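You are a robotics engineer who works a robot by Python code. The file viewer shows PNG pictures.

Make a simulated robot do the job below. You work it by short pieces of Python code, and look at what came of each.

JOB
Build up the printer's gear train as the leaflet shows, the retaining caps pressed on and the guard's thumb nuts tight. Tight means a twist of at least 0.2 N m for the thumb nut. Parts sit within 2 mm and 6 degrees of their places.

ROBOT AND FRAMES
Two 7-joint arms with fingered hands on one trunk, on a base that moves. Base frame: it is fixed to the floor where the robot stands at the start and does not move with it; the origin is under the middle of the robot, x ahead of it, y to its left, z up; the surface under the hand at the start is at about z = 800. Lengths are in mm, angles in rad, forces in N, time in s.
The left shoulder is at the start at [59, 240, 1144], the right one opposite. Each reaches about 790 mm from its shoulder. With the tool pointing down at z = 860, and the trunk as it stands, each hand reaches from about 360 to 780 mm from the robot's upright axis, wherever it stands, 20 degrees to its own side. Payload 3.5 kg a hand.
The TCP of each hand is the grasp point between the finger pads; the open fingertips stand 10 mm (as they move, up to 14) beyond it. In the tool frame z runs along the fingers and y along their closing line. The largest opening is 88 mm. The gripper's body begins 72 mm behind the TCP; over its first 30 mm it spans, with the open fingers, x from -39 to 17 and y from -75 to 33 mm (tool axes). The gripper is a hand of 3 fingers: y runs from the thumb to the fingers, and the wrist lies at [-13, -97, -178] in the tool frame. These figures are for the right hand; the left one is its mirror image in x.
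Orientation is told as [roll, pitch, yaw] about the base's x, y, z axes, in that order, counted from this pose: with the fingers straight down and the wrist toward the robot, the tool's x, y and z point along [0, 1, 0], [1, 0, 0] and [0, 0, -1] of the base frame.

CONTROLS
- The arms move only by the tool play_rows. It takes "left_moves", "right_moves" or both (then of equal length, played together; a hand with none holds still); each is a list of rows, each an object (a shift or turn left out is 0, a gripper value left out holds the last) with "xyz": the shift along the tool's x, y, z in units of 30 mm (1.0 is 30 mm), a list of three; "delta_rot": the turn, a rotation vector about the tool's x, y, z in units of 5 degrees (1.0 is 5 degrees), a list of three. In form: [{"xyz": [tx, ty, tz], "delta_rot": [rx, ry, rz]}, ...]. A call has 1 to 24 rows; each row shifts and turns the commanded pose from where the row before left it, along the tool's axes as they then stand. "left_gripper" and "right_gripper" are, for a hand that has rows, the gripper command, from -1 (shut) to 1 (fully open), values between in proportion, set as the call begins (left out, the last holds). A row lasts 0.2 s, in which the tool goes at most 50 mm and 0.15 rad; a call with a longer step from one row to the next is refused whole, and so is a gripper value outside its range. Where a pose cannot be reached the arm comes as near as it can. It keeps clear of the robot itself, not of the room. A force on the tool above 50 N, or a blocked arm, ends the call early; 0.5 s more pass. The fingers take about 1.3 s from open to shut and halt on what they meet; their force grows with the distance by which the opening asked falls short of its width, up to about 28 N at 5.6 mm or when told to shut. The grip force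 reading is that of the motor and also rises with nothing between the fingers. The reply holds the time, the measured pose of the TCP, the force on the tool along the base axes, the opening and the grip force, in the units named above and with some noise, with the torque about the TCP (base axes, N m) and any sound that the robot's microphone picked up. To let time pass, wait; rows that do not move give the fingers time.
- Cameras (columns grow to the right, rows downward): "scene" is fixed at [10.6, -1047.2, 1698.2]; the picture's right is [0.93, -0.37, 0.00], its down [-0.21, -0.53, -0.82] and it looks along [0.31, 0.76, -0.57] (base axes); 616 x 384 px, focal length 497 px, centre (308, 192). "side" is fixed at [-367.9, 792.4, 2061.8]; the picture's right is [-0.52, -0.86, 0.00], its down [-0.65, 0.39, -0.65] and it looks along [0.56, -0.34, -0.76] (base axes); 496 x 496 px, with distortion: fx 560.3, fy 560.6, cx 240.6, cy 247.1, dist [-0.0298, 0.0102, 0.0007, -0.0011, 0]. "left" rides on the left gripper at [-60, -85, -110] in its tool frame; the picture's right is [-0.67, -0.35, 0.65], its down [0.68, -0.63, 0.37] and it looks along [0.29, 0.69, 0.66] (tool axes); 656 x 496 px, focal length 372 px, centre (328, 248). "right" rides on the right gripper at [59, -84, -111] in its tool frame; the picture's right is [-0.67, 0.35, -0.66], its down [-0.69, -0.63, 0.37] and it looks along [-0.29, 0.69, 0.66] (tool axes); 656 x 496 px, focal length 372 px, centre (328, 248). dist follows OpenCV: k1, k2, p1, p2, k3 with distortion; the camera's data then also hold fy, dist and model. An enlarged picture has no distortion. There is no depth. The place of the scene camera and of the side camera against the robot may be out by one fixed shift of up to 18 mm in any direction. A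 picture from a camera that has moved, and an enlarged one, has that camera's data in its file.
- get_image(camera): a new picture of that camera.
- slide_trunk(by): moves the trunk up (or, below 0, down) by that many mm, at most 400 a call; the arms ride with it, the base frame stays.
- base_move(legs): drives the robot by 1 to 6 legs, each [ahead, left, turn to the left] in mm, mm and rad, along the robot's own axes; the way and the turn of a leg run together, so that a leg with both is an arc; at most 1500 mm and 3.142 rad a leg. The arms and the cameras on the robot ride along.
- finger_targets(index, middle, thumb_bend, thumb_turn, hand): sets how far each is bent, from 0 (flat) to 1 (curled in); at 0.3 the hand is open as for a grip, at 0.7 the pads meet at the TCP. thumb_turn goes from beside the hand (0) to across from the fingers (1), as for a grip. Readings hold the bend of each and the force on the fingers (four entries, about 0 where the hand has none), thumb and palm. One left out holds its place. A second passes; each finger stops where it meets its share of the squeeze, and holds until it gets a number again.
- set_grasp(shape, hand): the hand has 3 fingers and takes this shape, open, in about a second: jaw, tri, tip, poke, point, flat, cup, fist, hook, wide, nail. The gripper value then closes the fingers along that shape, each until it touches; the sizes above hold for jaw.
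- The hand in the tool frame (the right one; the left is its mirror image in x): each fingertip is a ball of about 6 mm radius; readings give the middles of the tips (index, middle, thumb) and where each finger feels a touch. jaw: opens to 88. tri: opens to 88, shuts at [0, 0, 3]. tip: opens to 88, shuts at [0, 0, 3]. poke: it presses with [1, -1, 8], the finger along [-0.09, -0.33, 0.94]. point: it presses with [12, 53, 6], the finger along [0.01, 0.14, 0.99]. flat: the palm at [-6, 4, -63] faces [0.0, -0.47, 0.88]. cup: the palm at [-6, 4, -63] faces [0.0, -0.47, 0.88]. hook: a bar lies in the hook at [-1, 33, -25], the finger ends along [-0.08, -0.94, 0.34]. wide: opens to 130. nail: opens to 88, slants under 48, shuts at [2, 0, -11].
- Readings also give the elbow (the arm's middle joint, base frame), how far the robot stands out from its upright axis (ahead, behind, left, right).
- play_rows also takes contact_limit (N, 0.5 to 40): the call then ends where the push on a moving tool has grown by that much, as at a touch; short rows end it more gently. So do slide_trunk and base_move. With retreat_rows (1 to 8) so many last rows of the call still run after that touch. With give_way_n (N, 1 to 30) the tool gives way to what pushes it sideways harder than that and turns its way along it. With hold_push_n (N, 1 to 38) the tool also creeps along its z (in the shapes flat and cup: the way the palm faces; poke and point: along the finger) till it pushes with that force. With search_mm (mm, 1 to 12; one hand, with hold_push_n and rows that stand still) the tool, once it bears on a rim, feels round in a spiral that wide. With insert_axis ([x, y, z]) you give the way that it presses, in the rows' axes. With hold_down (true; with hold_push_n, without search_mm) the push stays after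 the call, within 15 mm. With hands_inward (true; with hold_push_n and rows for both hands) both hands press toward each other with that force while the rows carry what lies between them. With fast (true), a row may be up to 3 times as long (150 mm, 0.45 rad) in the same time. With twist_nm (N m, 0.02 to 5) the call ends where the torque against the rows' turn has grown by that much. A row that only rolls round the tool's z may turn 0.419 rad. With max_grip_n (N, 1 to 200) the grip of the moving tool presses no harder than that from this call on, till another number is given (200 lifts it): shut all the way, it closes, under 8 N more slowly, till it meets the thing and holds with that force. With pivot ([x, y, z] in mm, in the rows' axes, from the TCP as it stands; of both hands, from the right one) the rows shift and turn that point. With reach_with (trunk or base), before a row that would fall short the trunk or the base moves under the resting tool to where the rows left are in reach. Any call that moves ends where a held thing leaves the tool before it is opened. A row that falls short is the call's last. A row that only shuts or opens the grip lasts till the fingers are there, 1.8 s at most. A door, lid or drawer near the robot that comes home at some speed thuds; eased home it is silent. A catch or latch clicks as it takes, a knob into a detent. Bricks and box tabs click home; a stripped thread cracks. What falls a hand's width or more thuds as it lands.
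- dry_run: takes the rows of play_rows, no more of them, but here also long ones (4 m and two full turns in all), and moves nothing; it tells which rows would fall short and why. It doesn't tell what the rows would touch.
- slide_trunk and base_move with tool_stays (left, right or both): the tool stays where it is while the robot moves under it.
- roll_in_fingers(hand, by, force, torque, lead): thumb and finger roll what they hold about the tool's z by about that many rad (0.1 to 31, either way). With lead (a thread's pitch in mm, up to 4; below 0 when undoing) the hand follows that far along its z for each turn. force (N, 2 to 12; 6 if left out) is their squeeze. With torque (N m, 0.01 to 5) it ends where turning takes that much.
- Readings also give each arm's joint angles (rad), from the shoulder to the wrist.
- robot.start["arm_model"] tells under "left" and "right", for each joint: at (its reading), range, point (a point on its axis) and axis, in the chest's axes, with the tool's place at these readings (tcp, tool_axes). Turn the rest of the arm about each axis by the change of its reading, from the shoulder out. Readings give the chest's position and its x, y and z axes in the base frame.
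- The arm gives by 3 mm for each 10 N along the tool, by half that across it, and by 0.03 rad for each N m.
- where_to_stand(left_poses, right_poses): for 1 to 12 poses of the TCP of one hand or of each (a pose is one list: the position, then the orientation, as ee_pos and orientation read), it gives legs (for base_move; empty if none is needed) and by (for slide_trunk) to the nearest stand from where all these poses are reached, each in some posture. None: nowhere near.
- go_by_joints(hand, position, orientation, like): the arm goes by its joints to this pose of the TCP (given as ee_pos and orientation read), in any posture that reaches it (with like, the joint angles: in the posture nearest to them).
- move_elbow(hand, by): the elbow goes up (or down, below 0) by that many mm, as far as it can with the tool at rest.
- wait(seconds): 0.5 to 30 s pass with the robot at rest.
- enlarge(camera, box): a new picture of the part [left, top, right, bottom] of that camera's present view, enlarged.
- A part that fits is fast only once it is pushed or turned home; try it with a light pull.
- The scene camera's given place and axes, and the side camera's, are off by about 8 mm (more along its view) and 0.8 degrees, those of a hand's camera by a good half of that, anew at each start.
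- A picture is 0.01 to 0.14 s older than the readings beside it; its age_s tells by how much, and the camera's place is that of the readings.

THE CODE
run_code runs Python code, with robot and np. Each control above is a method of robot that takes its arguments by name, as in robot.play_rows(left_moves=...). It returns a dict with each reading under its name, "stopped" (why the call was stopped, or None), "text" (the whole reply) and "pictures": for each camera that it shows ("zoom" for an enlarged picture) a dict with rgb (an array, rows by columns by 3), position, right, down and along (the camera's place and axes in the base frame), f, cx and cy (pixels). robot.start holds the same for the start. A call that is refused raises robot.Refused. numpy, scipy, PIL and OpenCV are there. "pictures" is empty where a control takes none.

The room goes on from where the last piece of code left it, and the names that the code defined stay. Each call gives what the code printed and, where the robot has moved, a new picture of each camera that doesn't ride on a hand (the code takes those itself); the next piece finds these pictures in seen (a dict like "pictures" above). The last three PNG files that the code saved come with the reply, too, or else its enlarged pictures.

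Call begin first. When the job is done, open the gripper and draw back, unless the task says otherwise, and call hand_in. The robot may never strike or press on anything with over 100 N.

Request:
begin()

```text
The code runs in /workdir/runs/start0.
time: 0.0
left_ee_pos: [431.1, 359.4, 1102.3]
left_orientation: [0.0, 0.001, 0.001]
left_wrist_force: [0.6, -0.5, -0.7]
left_moment: [-0.03, 0.01, -0.03]
left_opening: 87.6
left_grasp_force: 0.1
left_shape: jaw
left_bend: [0.3, 0.3, 0.3, 0.97]
left_finger forces: [0.0, 0.0, 0.0, 0.1, 0.0, 0.1]
left_fingertips: [[-5.8, 49.1, 2.1], [9.7, 49.3, 3.4], [0.4, -49.6, 1.0]]
left_joint angles: [0.34, 1.761, 0.204, 2.138, 1.977, -1.539, 1.176]
left_elbow: [105.2, 529.2, 1210.0]
right_ee_pos: [448.7, -83.5, 1082.9]
right_orientation: [0.0, 0.0, -0.001]
right_wrist_force: [0.0, -0.5, 0.6]
right_moment: [0.0, -0.02, 0.0]
right_opening: 87.5
right_grasp_force: 0.1
right_shape: jaw
right_bend: [0.3, 0.3, 0.3, 0.97]
right_finger forces: [0.1, 0.0, 0.1, 0.1, 0.0, 0.0]
right_fingertips: [[4.5, 49.0, 2.0], [-10.2, 49.7, 2.9], [-0.9, -49.8, 1.1]]
right_joint angles: [1.929, 1.049, -1.332, 2.189, -2.403, 1.796, -2.105]
right_elbow: [315.7, -381.2, 1273.8]
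trunk travel left (down, up): [-225.0, 230.0]
robot x, y, heading: [0.7, -2.4, 0.0]
stands out: [512.0, 230.0, 603.0, 443.0]
chest position: [14.9, 1.2, 1148.2]
chest axes: [[0.9898, -0.0001, -0.1423], [0.0, 1.0, -0.001], [0.1423, 0.0009, 0.9898]]
at 0 s; pictures: scene, side
```

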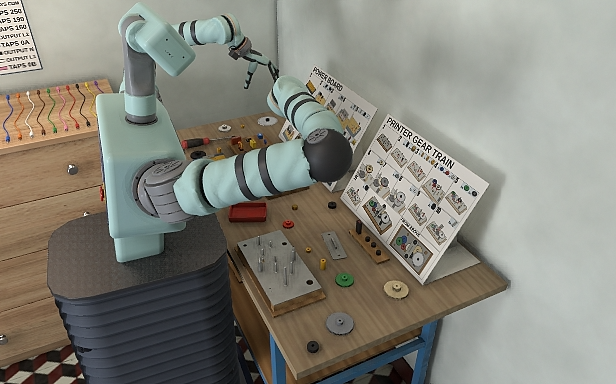

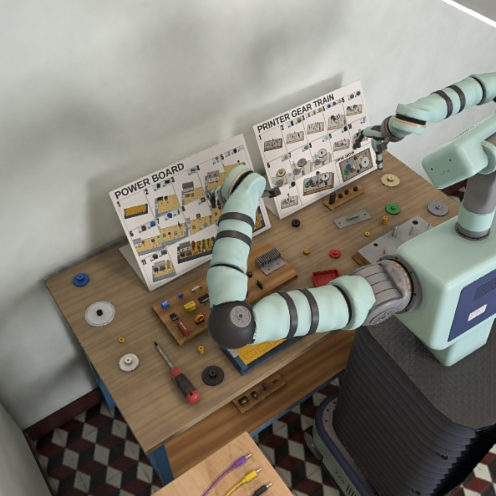

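```python
from PIL import Image
import json
def save(p,name): Image.fromarray(np.asarray(p['rgb']).astype('uint8')).save(name)
print(robot.start.keys())
r=robot.enlarge(camera='scene',box=[335,105,495,290]); print(r['text']); save(r['pictures']['zoom'],'a.png')
r=robot.get_image(camera='right'); save(r['pictures']['right'],'b.png');print({k:v for k,v in r['pictures']['right'].items() if k!='rgb'})
r=robot.get_image(camera='left'); save(r['pictures']['left'],'c.png')
print(robot.start['arm_model'])
```

```text
dict_keys(['stopped', 'text', 'time', 'left_ee_pos', 'left_orientation', 'left_wrist_force', 'left_moment', 'left_opening', 'left_grasp_force', 'left_shape', 'left_bend', 'left_finger forces', 'left_fingertips', 'left_joint angles', 'left_elbow', 'right_ee_pos', 'right_orientation', 'right_wrist_force', 'right_moment', 'right_opening', 'right_grasp_force', 'right_shape', 'right_bend', 'right_finger forces', 'right_fingertips', 'right_joint angles', 'right_elbow', 'trunk travel left (down, up)', 'robot x, y, heading', 'stands out', 'chest position', 'chest axes', 'pictures', 'arm_model'])
2.08 times; it has an f, cx and cy of its own
{'position': array([ 365.5,  -23.9, 1193. ]), 'right': array([ 0.3486, -0.6685,  0.6569]), 'down': array([-0.6297, -0.6861, -0.3641]), 'along': array([ 0.6942, -0.2867, -0.6603]), 'f': 371.9, 'cx': 328.0, 'cy': 248.0, 'age_s': 0.038}
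{'left': {'at': [0.33964, 1.76191, 0.2049, 2.13803, 1.97816, -1.53886, 1.17653], 'range': [[-1.15192, 2.96706], [-0.40143, 2.56563], [-2.56563, 2.56563], [0.03491, 2.51327], [-2.86234, 2.86234], [-2.86234, 2.86234], [-3.00197, 3.00197]], 'point': [[36.8, 171.9, 1.0], [43.4, 239.0, 2.2], [46.7, 327.5, 20.0], [78.8, 530.2, 76.0], [157.1, 493.7, 117.7], [293.5, 369.7, 179.5], [332.6, 369.8, 140.8]], 'axis': [[0.0009, -0.9551, -0.2964], [0.942, -0.0986, 0.3207], [-0.0356, -0.9798, -0.1969], [0.5182, 0.1504, -0.8419], [-0.7016, 0.6377, -0.318], [-0.9176, -0.3333, -0.2168], [-0.7108, -0.0014, 0.7034]], 'slides': [False, False, False, False, False, False, False], 'tcp': [415.1, 357.3, 17.5], 'tool_axes': [[-0.001, 1.0, 0.001], [0.9895, 0.0009, 0.1443], [0.1443, 0.0012, -0.9895]]}, 'right': {'at': [1.92859, 1.04964, -1.33169, 2.18917, -2.40349, 1.79559, -2.10539], 'range': [[-1.15192, 2.96706], [-0.40143, 2.56563], [-2.56563, 2.56563], [0.03491, 2.51327], [-2.86234, 2.86234], [-2.86234, 2.86234], [-3.00197, 3.00197]], 'point': [[36.9, -174.1, 0.7], [55.5, -233.6, 26.4], [117.3, -285.6, 66.8], [277.1, -383.4, 167.7], [305.8, -292.2, 175.1], [313.7, -98.5, 160.3], [352.7, -98.4, 121.6]], 'axis': [[-0.0006, -0.9556, 0.2946], [0.3526, -0.2759, -0.8942], [0.6845, -0.5755, 0.4475], [-0.4938, 0.0857, 0.8654], [0.0403, 0.9963, -0.0757], [-0.1697, 0.442, -0.8808], [0.7101, 0.0011, -0.7041]], 'slides': [False, False, False, False, False, False, False], 'tcp': [435.0, -85.6, -1.7], 'tool_axes': [[-0.0006, 1.0, 0.001], [0.9897, 0.0005, 0.1434], [0.1434, 0.0011, -0.9897]]}}
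at 0 s; pictures: a.png, b.png, c.png
```

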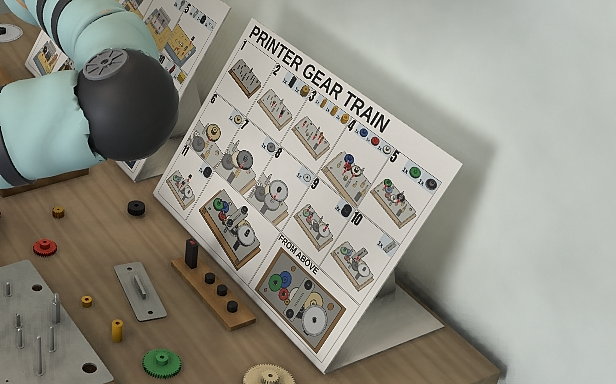

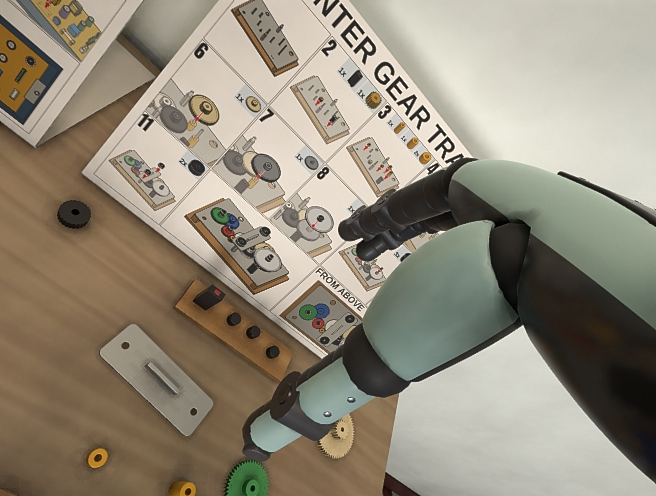

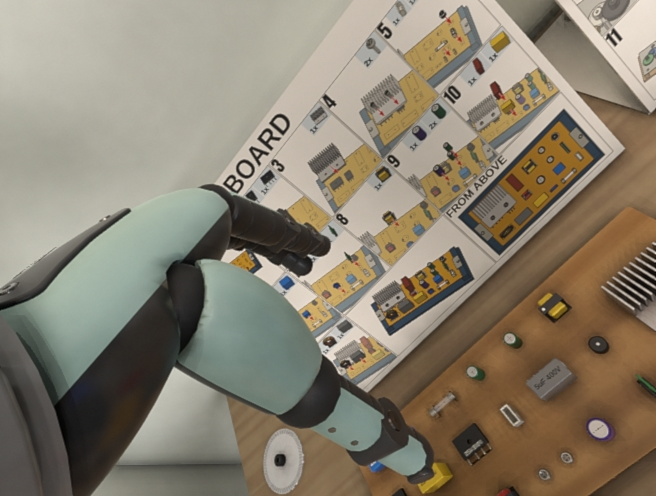

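```python
def zoom(cam,box,name=None):
    r=robot.enlarge(camera=cam,box=[int(v) for v in box]); p=r['pictures']['zoom']
    if name: save(p,name)
    return p
p=zoom('right',[220,0,400,140],'a.png'); print(p['rgb'].shape,{k:v for k,v in p.items() if k!='rgb'})
p=zoom('right',[100,60,300,220],'b.png')
p=zoom('right',[170,170,330,300],'c.png')
```

```text
(496, 656, 3) {'position': array([ 365.5,  -23.9, 1193. ]), 'right': array([ 0.3486, -0.6685,  0.6569]), 'down': array([-0.6297, -0.6861, -0.3641]), 'along': array([ 0.6942, -0.2867, -0.6603]), 'f': 1317.6, 'cx': 391.8, 'cy': 878.6, 'age_s': 0.038}
at 0 s; pictures: a.png, b.png, c.png
```

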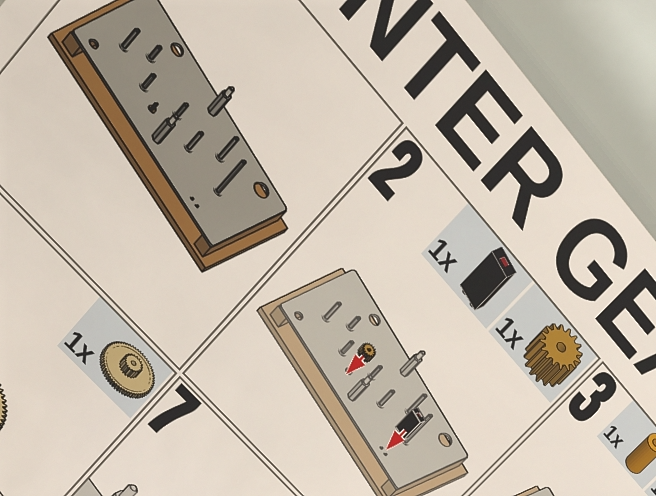

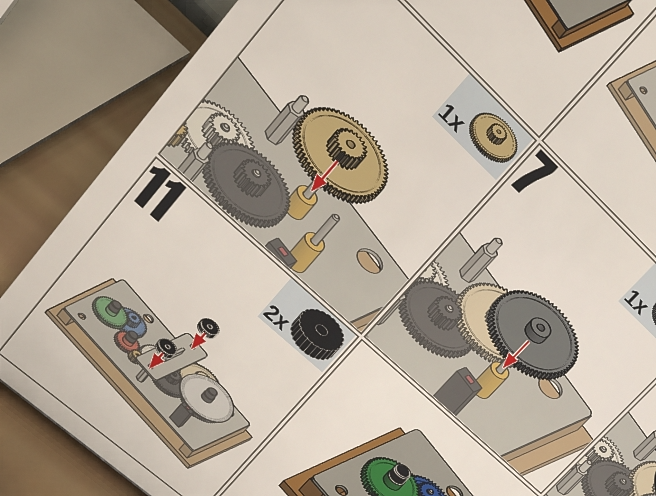

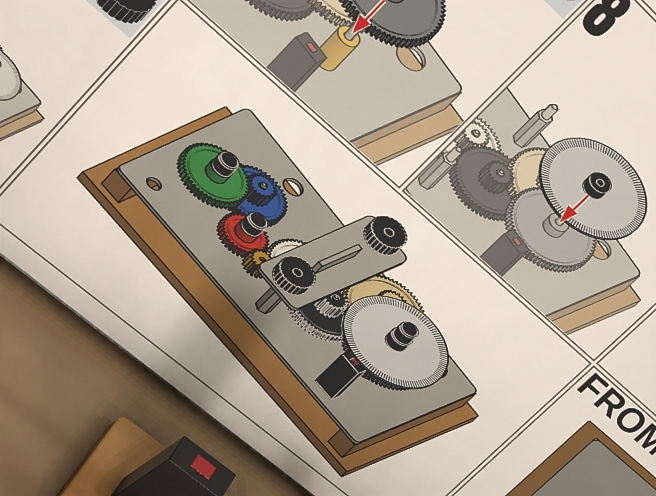

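```python
helpers = r'''
import numpy as np, cv2
from PIL import Image, ImageDraw
from scipy.spatial.transform import Rotation as Rot
R0=np.array([[0,1,0],[1,0,0],[0,0,-1]],float).T
def o2R(o): return Rot.from_euler('xyz',o).as_matrix()@R0
def R2o(R): return Rot.from_matrix(R@R0.T).as_euler('xyz')
def save(p,name):
    a=p['rgb'] if isinstance(p,dict) else p
    Image.fromarray(np.asarray(a).astype('uint8')).save(name)
def ray(p,u,v):
    x=(u-p['cx'])/p['f']; y=(v-p['cy'])/p.get('fy',p['f'])
    if p.get('dist') is not None:
        q=cv2.undistortPoints(np.array([[[x,y]]],float),np.eye(3),np.array(p['dist'],float))[0,0]; x,y=q
    d=np.array(p['along'])+x*np.array(p['right'])+y*np.array(p['down'])
    return np.array(p['position'],float),d/np.linalg.norm(d)
def onz(p,u,v,z):
    o,d=ray(p,u,v); return o+d*(z-o[2])/d[2]
def proj(p,X):
    X=np.asarray(X,float); d=X-np.array(p['position'])
    M=np.linalg.inv(np.array([p['right'],p['down'],p['along']],float).T)
    c=d@M.T
    x=c[...,0]/c[...,2]; y=c[...,1]/c[...,2]
    if p.get('dist') is not None:
        k1,k2,p1,p2,k3=p['dist']; r2=x*x+y*y; s=1+k1*r2+k2*r2*r2+k3*r2**3
        x,y=x*s+2*p1*x*y+p2*(r2+2*x*x), y*s+p1*(r2+2*y*y)+2*p2*x*y
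    return np.stack([p['cx']+p['f']*x,p['cy']+p.get('fy',p['f'])*y],-1)
def tri(obs):
    A=np.zeros((3,3));b=np.zeros(3);rs=[]
    for p,u,v in obs:
        o,d=ray(p,u,v); M=np.eye(3)-np.outer(d,d); A+=M; b+=M@o; rs.append((o,M))
    X=np.linalg.solve(A,b)
    return X,[round(float(np.linalg.norm(M@(X-o))),2) for o,M in rs]
def warp(p,O,U,V,w,h):
    uu,vv=np.meshgrid(np.arange(w),np.arange(h))
    X=np.asarray(O)+uu[...,None]*np.asarray(U)+vv[...,None]*np.asarray(V)
    q=proj(p,X).astype('float32')
    return cv2.remap(np.asarray(p['rgb']).astype('uint8'),q[...,0],q[...,1],cv2.INTER_CUBIC)
def zoom(cam,box,name=None):
    r=robot.enlarge(camera=cam,box=[int(v) for v in box]); p=r['pictures']['zoom']
    if name: save(p,name)
    return p
def img(cam,name=None):
    r=robot.get_image(camera=cam); p=r['pictures'][cam]
    if name: save(p,name)
    return p
'''
open('helpers.py','w').write(helpers); exec(helpers)
S=robot.start['pictures']['scene']; D=robot.start['pictures']['side']
print({k:v for k,v in D.items() if k!='rgb'})
Rr=img('right')
print('TL',tri([(S,389,114),(D,253,127)]))
print('TR',tri([(S,489,183),(D,360,80)]))
print('BL',tri([(S,341,198),(D,279,219),(Rr,82,173)]))
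print('BR',onz(S,421,285,800))
print('nut',tri([(S,332,205),(D,296,223),(Rr,73,213)]))
print('green',tri([(S,344,279),(D,393,208),(Rr,247,481)]))
print('red',tri([(S,288,224),(D,335,253)]))
for n,(u,v) in dict(grey=(340,323),cream=(396,289),nut2=(313,346),plate=(280,268),tray=(248,211)).items(): print(n,onz(S,u,v,803))
for n,(u,v) in dict(blue=(81,279),enc=(99,314),white=(128,362),dark=(212,375),sp1=(121,339),sp2=(201,349)).items(): print(n,onz(D,u,v,803))
r=robot.get_image(camera='right'); print(r.keys())
p=zoom('side',[40,230,260,420],'a.png')
p=zoom('side',[270,150,460,300],'b.png')
p=zoom('scene',[220,190,420,370],'c.png')
```

```text
{'position': array([-367.9,  792.4, 2061.8]), 'right': array([-0.5172, -0.8559,  0.    ]), 'down': array([-0.6512,  0.3935, -0.649 ]), 'along': array([ 0.5554, -0.3356, -0.7608]), 'f': 560.3, 'cx': 240.6, 'cy': 247.1, 'fy': 560.6, 'dist': array([-0.0298,  0.0102,  0.0007, -0.0011,  0.    ]), 'model': 'radial', 'age_s': 0.021}
TL (array([ 724.25070036,   88.74566056, 1061.90265681]), [5.23, 5.23])
TR (array([ 750.41663336, -323.12565611, 1067.29931361]), [3.25, 3.25])
BL (array([580.54970303,  82.44982118, 807.66310355]), [9.47, 3.22, 7.55])
BR [ 601.73725578 -330.94151361  800.        ]
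nut (array([536.78648684,  52.71205029, 814.03210867]), [10.38, 4.04, 10.49])
green (array([ 438.86683859, -244.38561627,  806.56978641]), [8.76, 8.38, 12.31])
red (array([379.46239797,  16.13623503, 807.90846825]), [5.3, 5.3])
grey [ 362.20447131 -367.34561754  803.        ]
cream [ 535.14929696 -322.0718281   803.        ]
nut2 [ 280.61838373 -403.32316634  803.        ]
plate [ 294.25253785 -145.38345848  803.        ]
tray [286.00920434 121.7223164  803.        ]
blue [682.76246277 683.4497154  803.        ]
enc [545.74672001 684.25211885 803.        ]
white [372.46777556 676.06154235 803.        ]
dark [231.82687932 512.60888588 803.        ]
sp1 [443.48988879 664.48272005 803.        ]
sp2 [310.35128272 500.86738514 803.        ]
dict_keys(['stopped', 'text', 'taken', 'pictures'])
at 0 s; pictures: a.png, b.png, c.png
```

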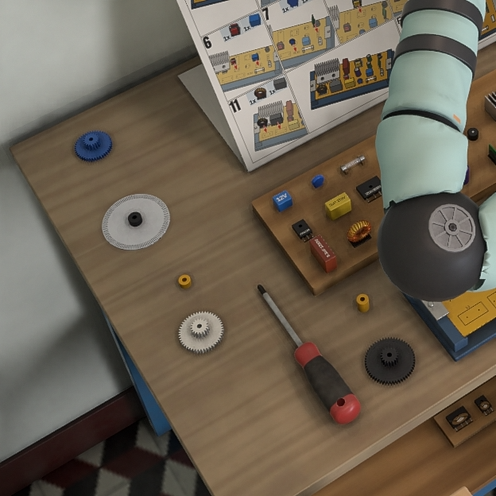

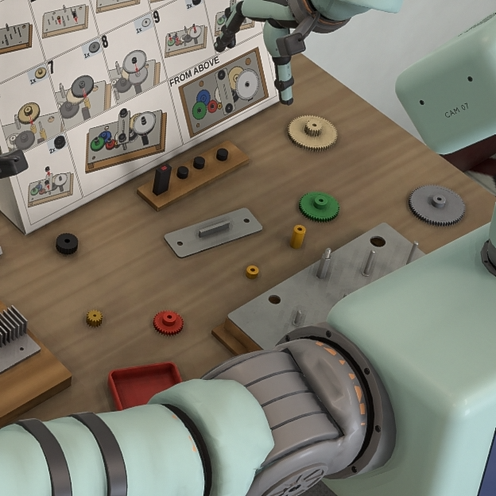

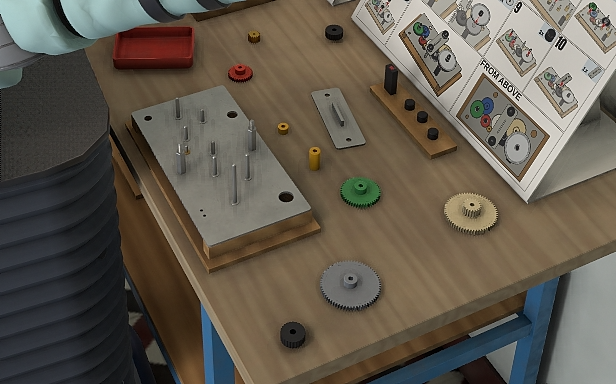

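```python
h2 = r'''
ST={}
def upd(r):
    global LAST
    LAST=r
    for k,v in r.items():
        if k not in('pictures','text'): ST[k]=v
    return r
def pose(h): return np.array(ST[h+'_ee_pos'],float), o2R(ST[h+'_orientation'])
def mkrows(p0,Ra,p1,Rb,step=40,rstep=0.12,n=None):
    rv=Rot.from_matrix(Ra.T@Rb).as_rotvec()
    d=np.asarray(p1,float)-p0
    if n is None: n=max(1,int(np.ceil(max(np.linalg.norm(d)/step,np.linalg.norm(rv)/rstep)-1e-9)))
    rows=[];R=Ra.copy(); dR=Rot.from_rotvec(rv/n).as_matrix()
    for i in range(n):
        rows.append({'xyz':(R.T@(d/n)/30).tolist(),'delta_rot':(rv/n/np.radians(5)).tolist()})
        R=R@dR
    return rows
def brief(h,r=None):
    r=r or ST
    return '%s t=%.1f pos %s ori %s F %s M %s open %.1f grip %.1f stop=%s'%(h,r['time'],r[h+'_ee_pos'],r[h+'_orientation'],r[h+'_wrist_force'],r[h+'_moment'],r[h+'_opening'],r[h+'_grasp_force'],r['stopped'])
def play(h,rows,grip=None,**kw):
    a={h+'_moves':rows}
    if grip is not None: a[h+'_gripper']=grip
    return upd(robot.play_rows(**a,**kw))
def goto(h,pos=None,ori=None,step=40,rstep=0.12,grip=None,quiet=False,**kw):
    p0,Ra=pose(h)
    p1=p0 if pos is None else np.asarray(pos,float)
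    Rb=Ra if ori is None else (o2R(ori) if np.size(ori)==3 else ori)
    rows=mkrows(p0,Ra,p1,Rb,step,rstep)
    for i in range(0,len(rows),24):
        r=play(h,rows[i:i+24],grip,**kw)
        if r['stopped']: break
    if not quiet or r['stopped']: print(brief(h))
    return r
def dry(h,*poses):
    p0,Ra=pose(h); rows=[]
    for pos,ori in poses:
        Rb=o2R(ori) if np.size(ori)==3 else ori
        rv=Rot.from_matrix(Ra.T@Rb).as_rotvec()
        rows+=mkrows(p0,Ra,pos,Rb,n=max(1,min(24//len(poses),int(max(np.linalg.norm(np.asarray(pos)-p0)/60,np.linalg.norm(rv)/0.2))+1)))
        p0=np.asarray(pos,float);Ra=Rb
    r=robot.dry_run(**{h+'_moves':rows}); return r['text']
'''
open('h2.py','w').write(h2); exec(h2)
upd(robot.start)
print(dry('right',([450,-200,1150],[0,-0.3,0])))
r=goto('right',[450,-200,1150],[0,-0.3,0])
print(r['text']); print(r['pictures'].keys())
P1=img('right','a.png')
```

```text
every row is in reach
right fingertips at the last pose, as now bent (base frame): [[496.0, -196.0, 1163.0], [498.0, -210.0, 1163.0], [401.0, -201.0, 1135.0]]
right t=2.1 pos [447.8, -201.5, 1151.3] ori [-0.001, -0.299, 0.004] F [1.0, -0.4, -0.2] M [-0.01, 0.0, -0.03] open 87.6 grip 0.1 stop=None
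time: 2.1
left_ee_pos: [431.7, 358.8, 1103.4]
left_orientation: [-0.002, 0.002, 0.001]
left_wrist_force: [-0.1, 0.2, -0.4]
left_moment: [0.0, -0.02, 0.0]
left_opening: 87.6
left_grasp_force: 0.1
left_shape: jaw
left_bend: [0.3, 0.3, 0.3, 0.97]
left_finger forces: [0.0, 0.1, 0.1, 0.1, 0.0, 0.0]
left_fingertips: [[-5.8, 49.1, 2.1], [9.7, 49.3, 3.4], [0.4, -49.6, 1.0]]
left_joint angles: [0.346, 1.766, 0.194, 2.136, 1.979, -1.532, 1.175]
left_elbow: [103.9, 530.3, 1214.1]
right_ee_pos: [447.8, -201.5, 1151.3]
right_orientation: [-0.001, -0.299, 0.004]
right_wrist_force: [1.0, -0.4, -0.2]
right_moment: [-0.01, 0.0, -0.03]
right_opening: 87.6
right_grasp_force: 0.1
right_shape: jaw
right_bend: [0.3, 0.3, 0.3, 0.97]
right_finger forces: [0.1, 0.0, 0.1, 0.1, 0.1, 0.1]
right_fingertips: [[4.5, 49.0, 2.0], [-10.2, 49.7, 2.9], [-0.9, -49.8, 1.1]]
right_joint angles: [1.915, 1.557, -1.237, 2.424, -2.438, 1.613, -2.217]
right_elbow: [200.1, -484.7, 1276.9]
right joints allow a turn about the tool's z of: [5.76, -0.698]
trunk travel left (down, up): [-225.0, 230.0]
robot x, y, heading: [0.7, -2.4, 0.0]
stands out: [506.0, 230.0, 603.0, 549.0]
chest position: [14.7, 0.3, 1148.5]
chest axes: [[0.9899, -0.0001, -0.1419], [0.0001, 1.0, -0.0005], [0.1419, 0.0005, 0.9899]]
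dict_keys([])
at 2 s; pictures: scene, side, a.png
```

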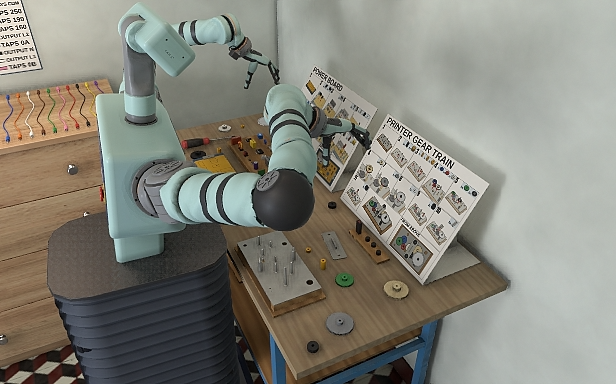

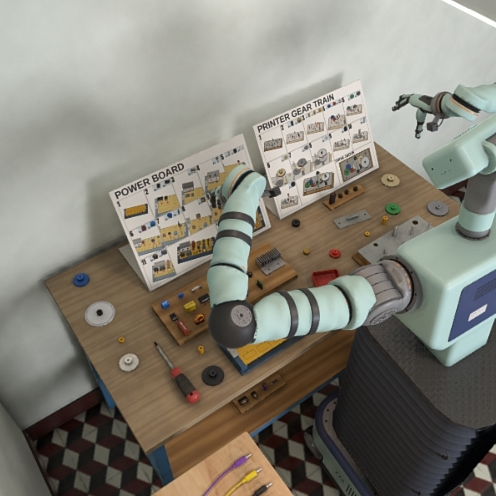

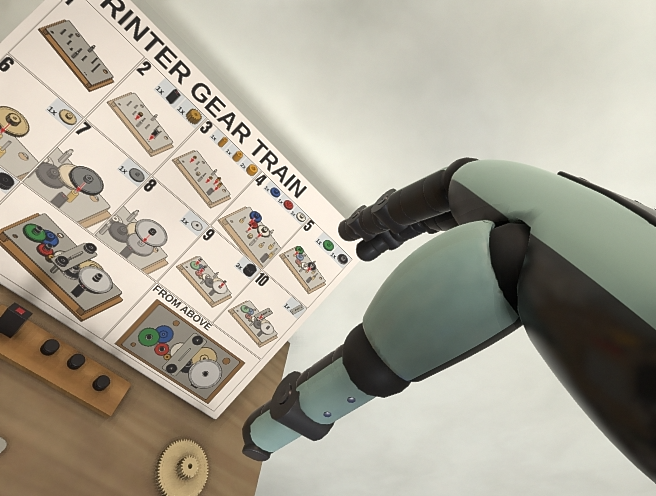

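```python
BL,e=tri([(Rr,82,173),(S,341,198)]); 
BR=onz(P1,215,419,800); print(BL,BR, onz(Rr,82,173,800))
print(tri([(P1,370,246),(S,489,183),(D,360,80)]))
LO=np.array([724,86,1062.]); LU=np.array([0.055,-0.998,0]); LV=np.array([-0.48,-0.026,-0.876]);LV/=np.linalg.norm(LV)
def leaf(cam,u0,v0,u1,v1,name,W=1000):
    c=np.array([LO+LU*u+LV*v for u in(u0,u1) for v in (v0,v1)])
    p=img(cam); q=proj(p,c)
    box=[max(0,q[:,0].min()),max(0,q[:,1].min()),min(655,q[:,0].max()),min(495,q[:,1].max())]
    z=zoom(cam,box); s=(u1-u0)/W
    a=warp(z,LO+LU*u0+LV*v0,LU*s,LV*s,W,int((v1-v0)/s))
    if name: save(a,name)
    return a
leaf('right',-10,-10,430,320,'a.png')
leaf('right',80,30,180,130,'b.png',800)
leaf('right',160,30,260,130,'c.png',800);
```

```text
[584.5079677   88.79077444 798.68707769] [ 620.45115834 -331.35890904  800.        ] [592.74547797  89.16646344 800.        ]
(array([ 753.08065361, -317.91520033, 1067.0384213 ]), [7.52, 5.56, 5.77])
at 2 s; pictures: a.png, b.png, c.png
```

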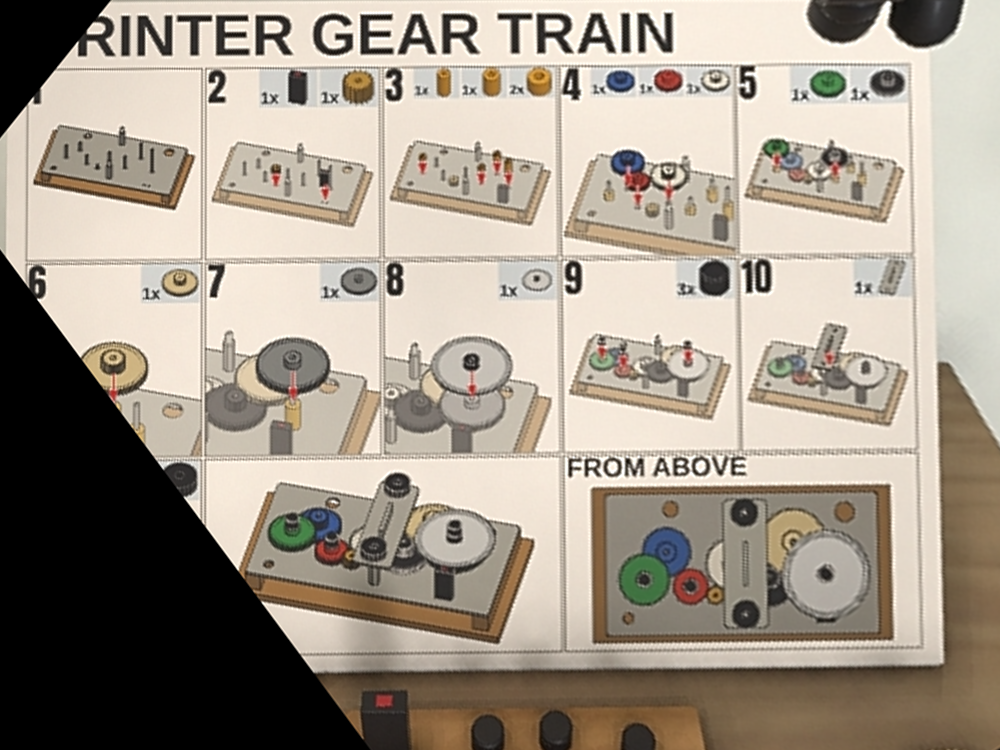

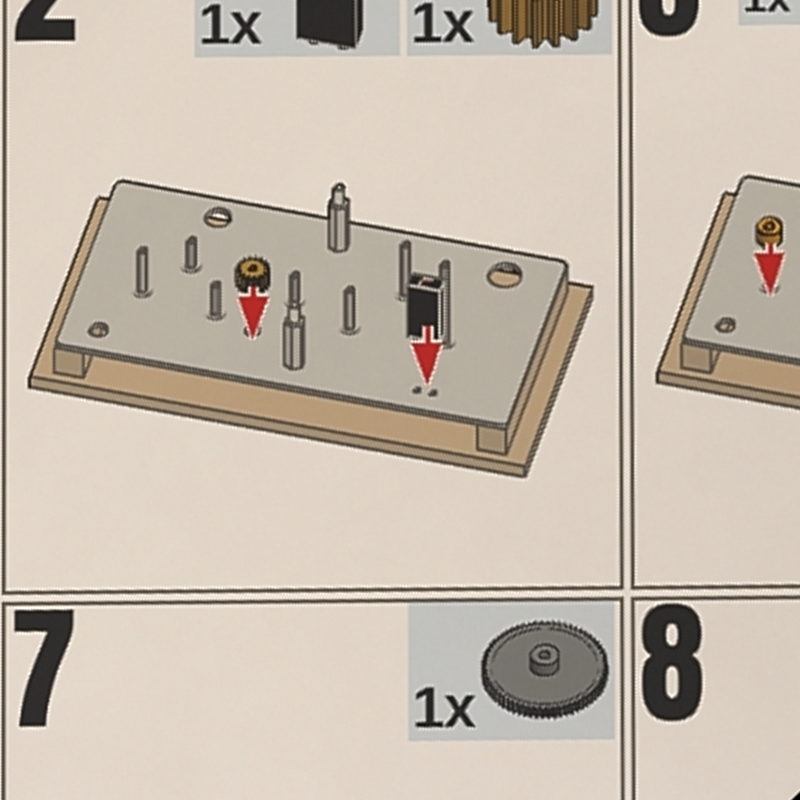

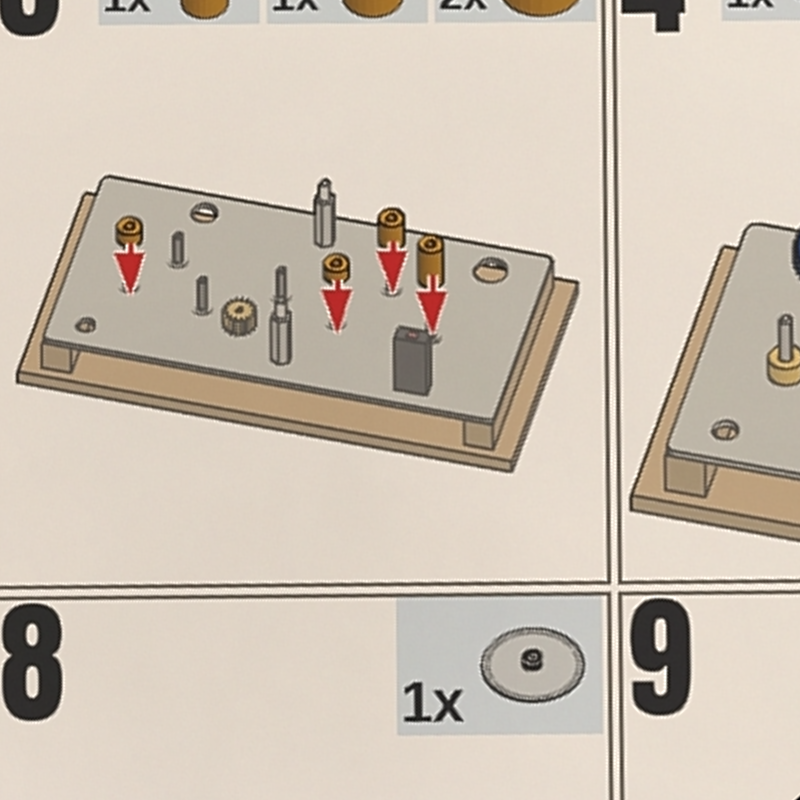

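```python
leaf('right',232,15,318,105,'a.png',900)
leaf('right',310,15,396,105,'b.png',900)
leaf('right',235,185,400,280,'c.png',1200);
```

```text
at 2 s; pictures: a.png, b.png, c.png
```

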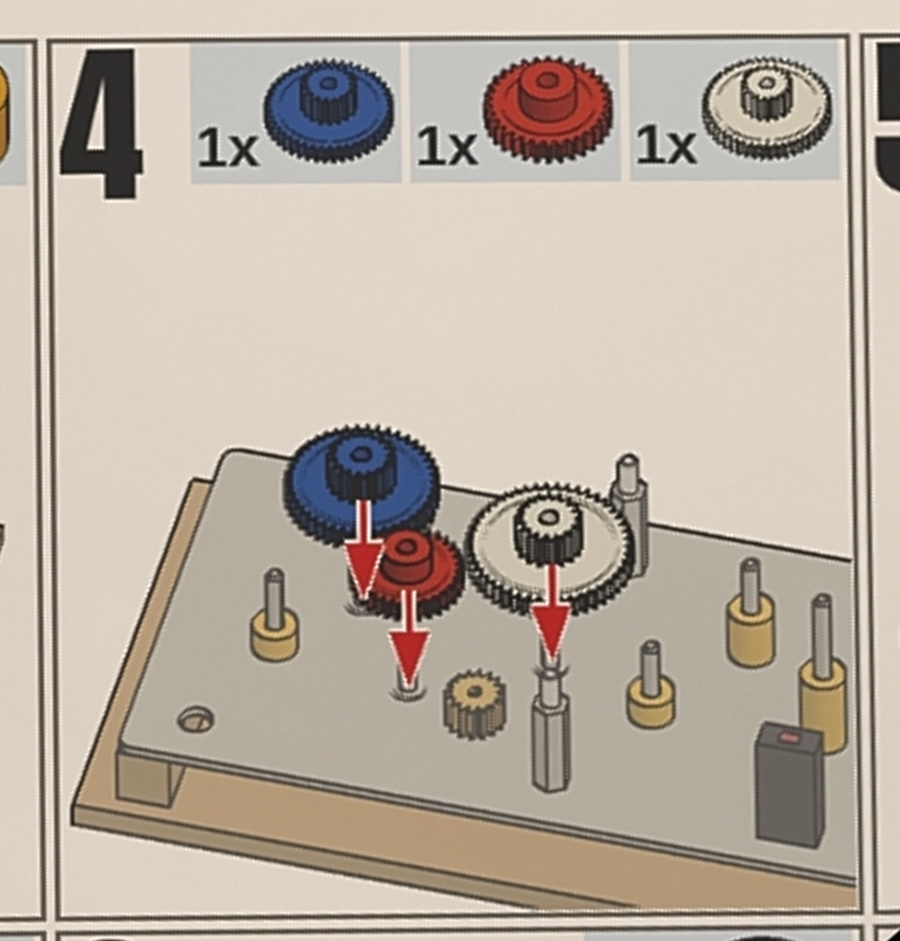

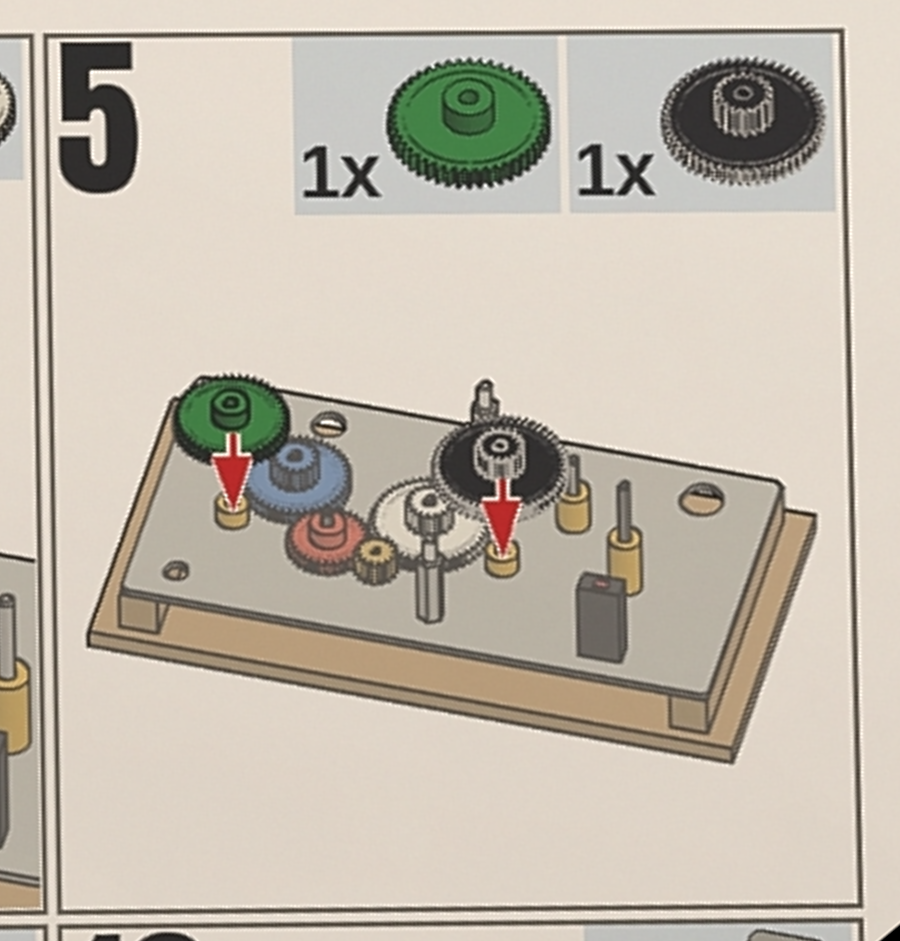

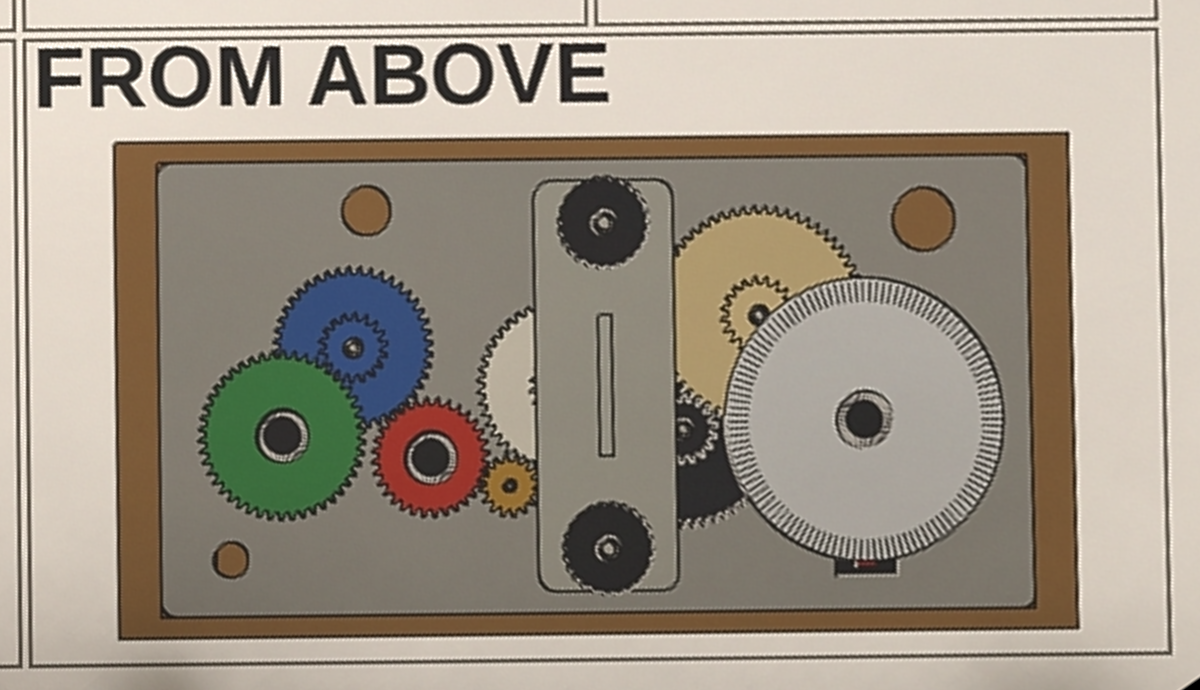

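```python
leaf('right',232,100,318,190,'a.png',900)
leaf('right',310,100,396,190,'b.png',900)
leaf('right',85,185,240,280,'c.png',1200);
```

```text
at 2 s; pictures: a.png, b.png, c.png
```

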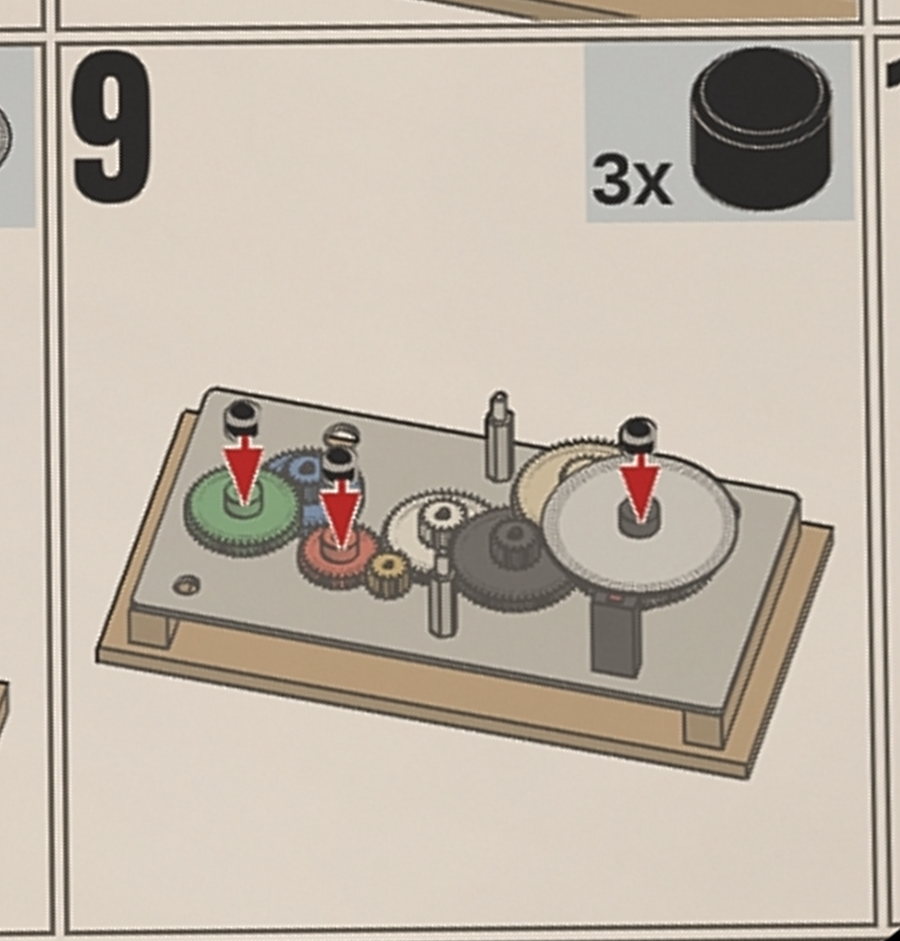

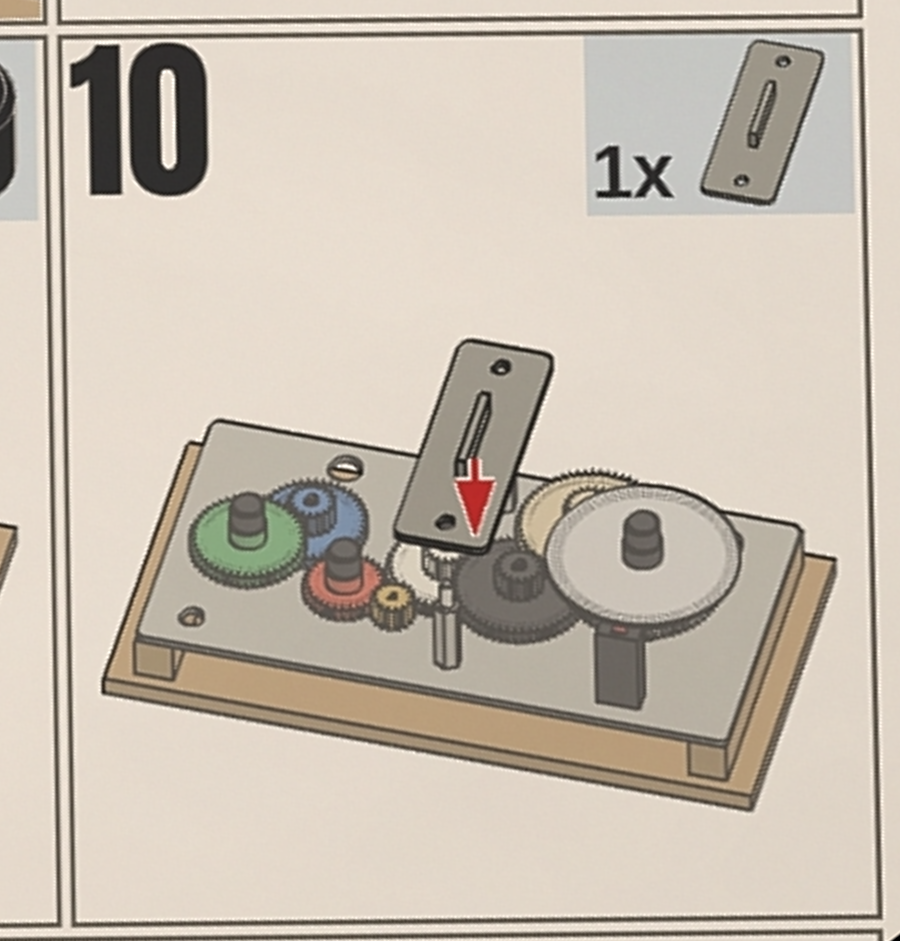

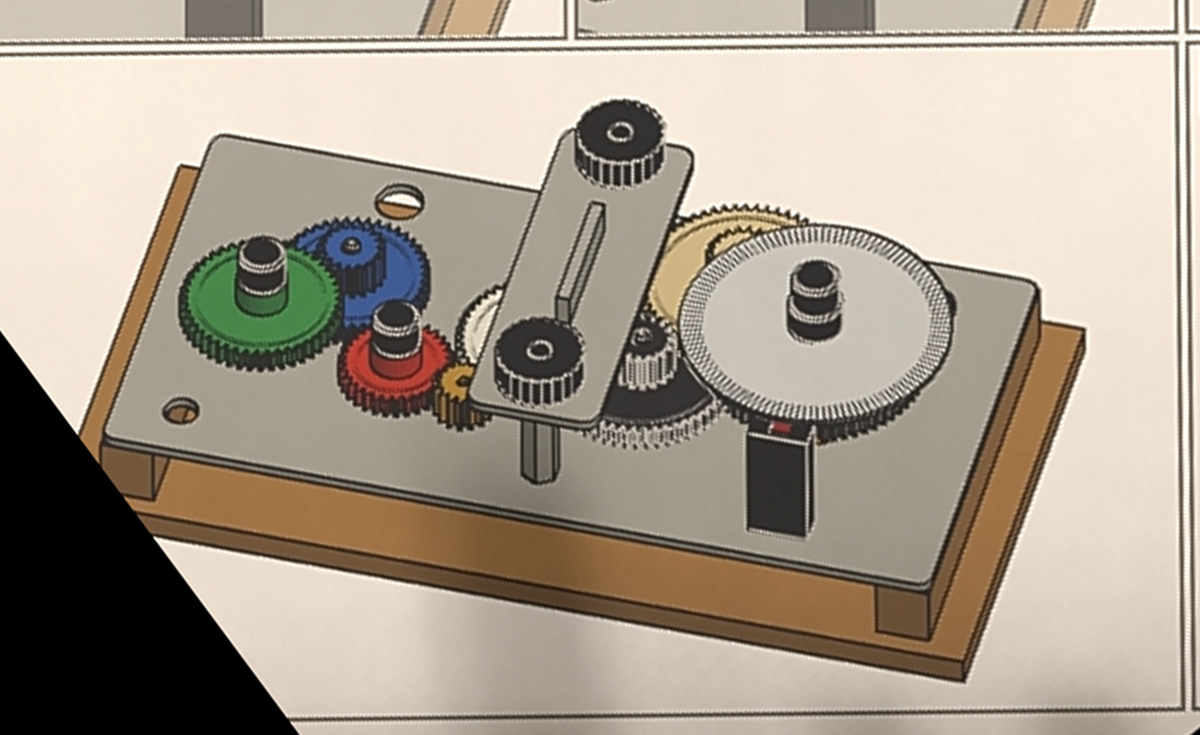

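```python
import time
t0=time.time()
for i in range(6):
    r=upd(robot.wait(seconds=0.5)); p=img('right'); print(r['right_ee_pos'],r['right_orientation'],p['position'],p['along'],r['robot x, y, heading'])
print(time.time()-t0)
for z in (800,900,950,1000): print(z,onz(D,245,432,z),onz(D,290,490,z),onz(S,107,79,z),onz(S,0,150,z))
leaf('right',80,15,240,105,'a.png',1400)
p=zoom('right',[0,280,140,420],'b.png')
```

```text
[447.8, -201.6, 1151.4] [-0.001, -0.299, 0.004] [ 335.  -142.  1232.2] [ 0.8597 -0.281  -0.4265] [0.7, -2.4, 0.0]
[447.9, -201.5, 1151.4] [-0.001, -0.299, 0.004] [ 335.  -141.9 1232.2] [ 0.8597 -0.281  -0.4266] [0.7, -2.4, 0.0]
[447.9, -201.5, 1151.3] [-0.001, -0.299, 0.004] [ 335.  -141.9 1232.2] [ 0.8596 -0.281  -0.4266] [0.7, -2.4, 0.0]
[447.9, -201.5, 1151.3] [-0.001, -0.299, 0.004] [ 335.  -141.9 1232.2] [ 0.8596 -0.281  -0.4266] [0.7, -2.4, 0.0]
[447.9, -201.5, 1151.3] [-0.001, -0.299, 0.004] [ 335.  -141.9 1232.2] [ 0.8597 -0.281  -0.4266] [0.7, -2.4, 0.0]
[447.9, -201.5, 1151.3] [-0.001, -0.299, 0.004] [ 335.1 -141.9 1232.2] [ 0.8596 -0.2811 -0.4266] [0.7, -2.4, 0.0]
14.222342729568481
800 [ 66.70357015 517.71242847 800.        ] [-94.63954482 501.76060913 800.        ] [ -40.06975401 1368.19620763  800.        ] [-440.75104612  810.95858833  800.        ]
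900 [ 32.2604278 539.4819301 900.       ] [-116.29594482  524.79432215  900.        ] [ -34.42849883 1099.28102086  900.        ] [-390.50042865  604.08277133  900.        ]
950 [ 15.03885663 550.36668091 950.        ] [-127.12414482  536.31117866  950.        ] [-31.60787124 964.82342747 950.        ] [-365.37511991  500.64486282  950.        ]
1000 [  -2.18271455  561.25143172 1000.        ] [-137.95234482  547.82803517 1000.        ] [ -28.78724365  830.36583408 1000.        ] [-340.24981118  397.20695432 1000.        ]
at 5 s; pictures: scene, side, a.png, b.png
```

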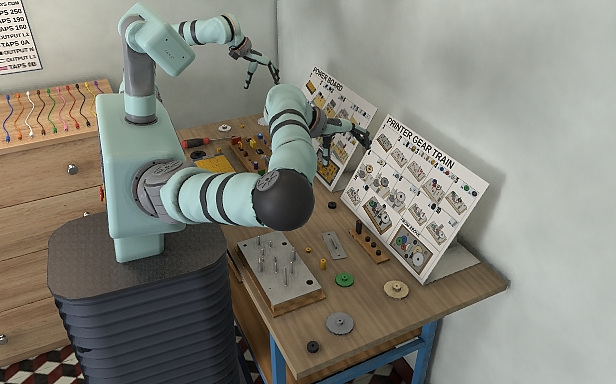

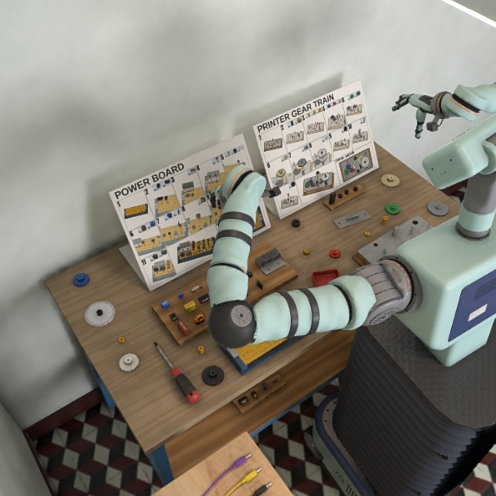

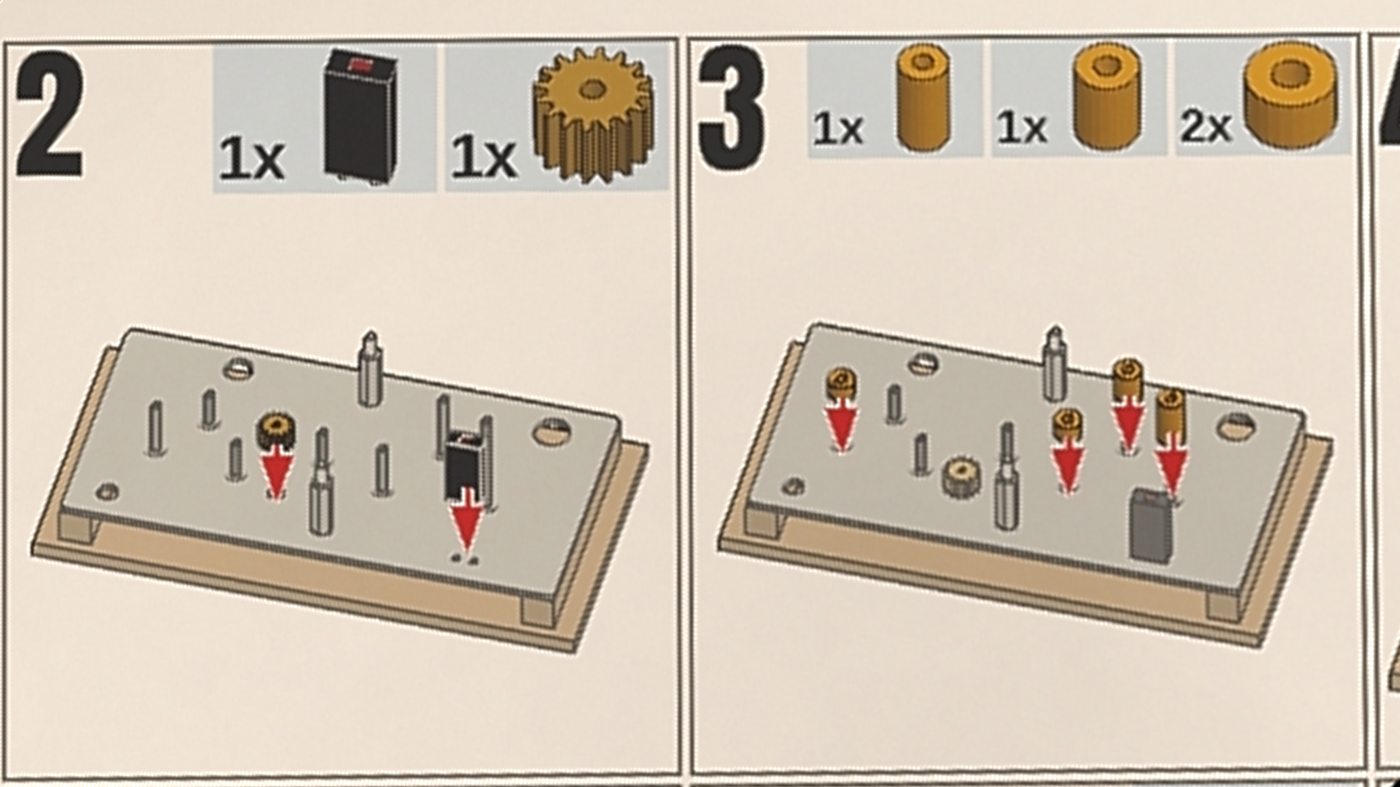

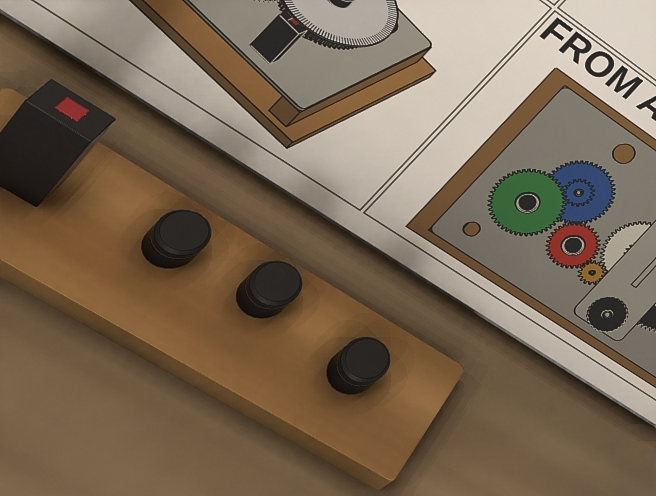

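```python
print(onz(D,149,291,800),onz(D,271,228,800),tri([(D,110,193),(S,315,67)]))
print('table corners',onz(D,44,279,800),onz(D,147,452,800),onz(S,296,377,800),onz(S,510,284,800))
LP=dict(blue=(683,683),enc=(546,684),white=(372,676),dark=(232,513),sp1=(443,664),sp2=(310,501))
for n,(x,y) in LP.items():
    yaw=np.arctan2(y-240,x-60)
    r=robot.where_to_stand(left_poses=[[x,y,815,0,0,yaw],[x,y,900,0,0,yaw]]); print(n,round(yaw,2),r['text'])
r=robot.where_to_stand(left_poses=[[x,y,815,0,0,0.5] for x,y in LP.values()]+[[450,60,815,0,0,-0.5]]); print(r['text'])
r=robot.where_to_stand(right_poses=[[x,y,815,0,0,0] for x,y in [(260,-40),(260,-260),(280,-403),(540,-320),(540,50),(540,-120)]]); print(r['text'])
```

```text
[547.74171888 536.17243712 800.        ] [570.78569263 116.86956759 800.        ] (array([ 682.92353407,  543.31898367, 1054.77840835]), [10.55, 10.55])
table corners [739.58278712 773.18695094 800.        ] [141.4677386  731.85040224 800.        ] [ 219.5478926  -459.75837767  800.        ] [ 810.23691707 -410.86089943  800.        ]
blue 0.62 legs: [[0.0, 225.0, 0.0], [0.0, 0.0, -0.524]]
by: 0.0
enc 0.74 legs: [[0.0, 150.0, 0.0]]
by: -100.0
white 0.95 legs: []
by: 0.0
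dark 1.01 legs: []
by: 0.0
sp1 0.84 legs: []
by: -100.0
sp2 0.81 legs: []
by: 0.0
legs: None
by: None
legs: [[0.0, 75.0, 0.0], [0.0, 0.0, -0.262]]
by: 0.0
at 5 s; pictures: scene, side
```

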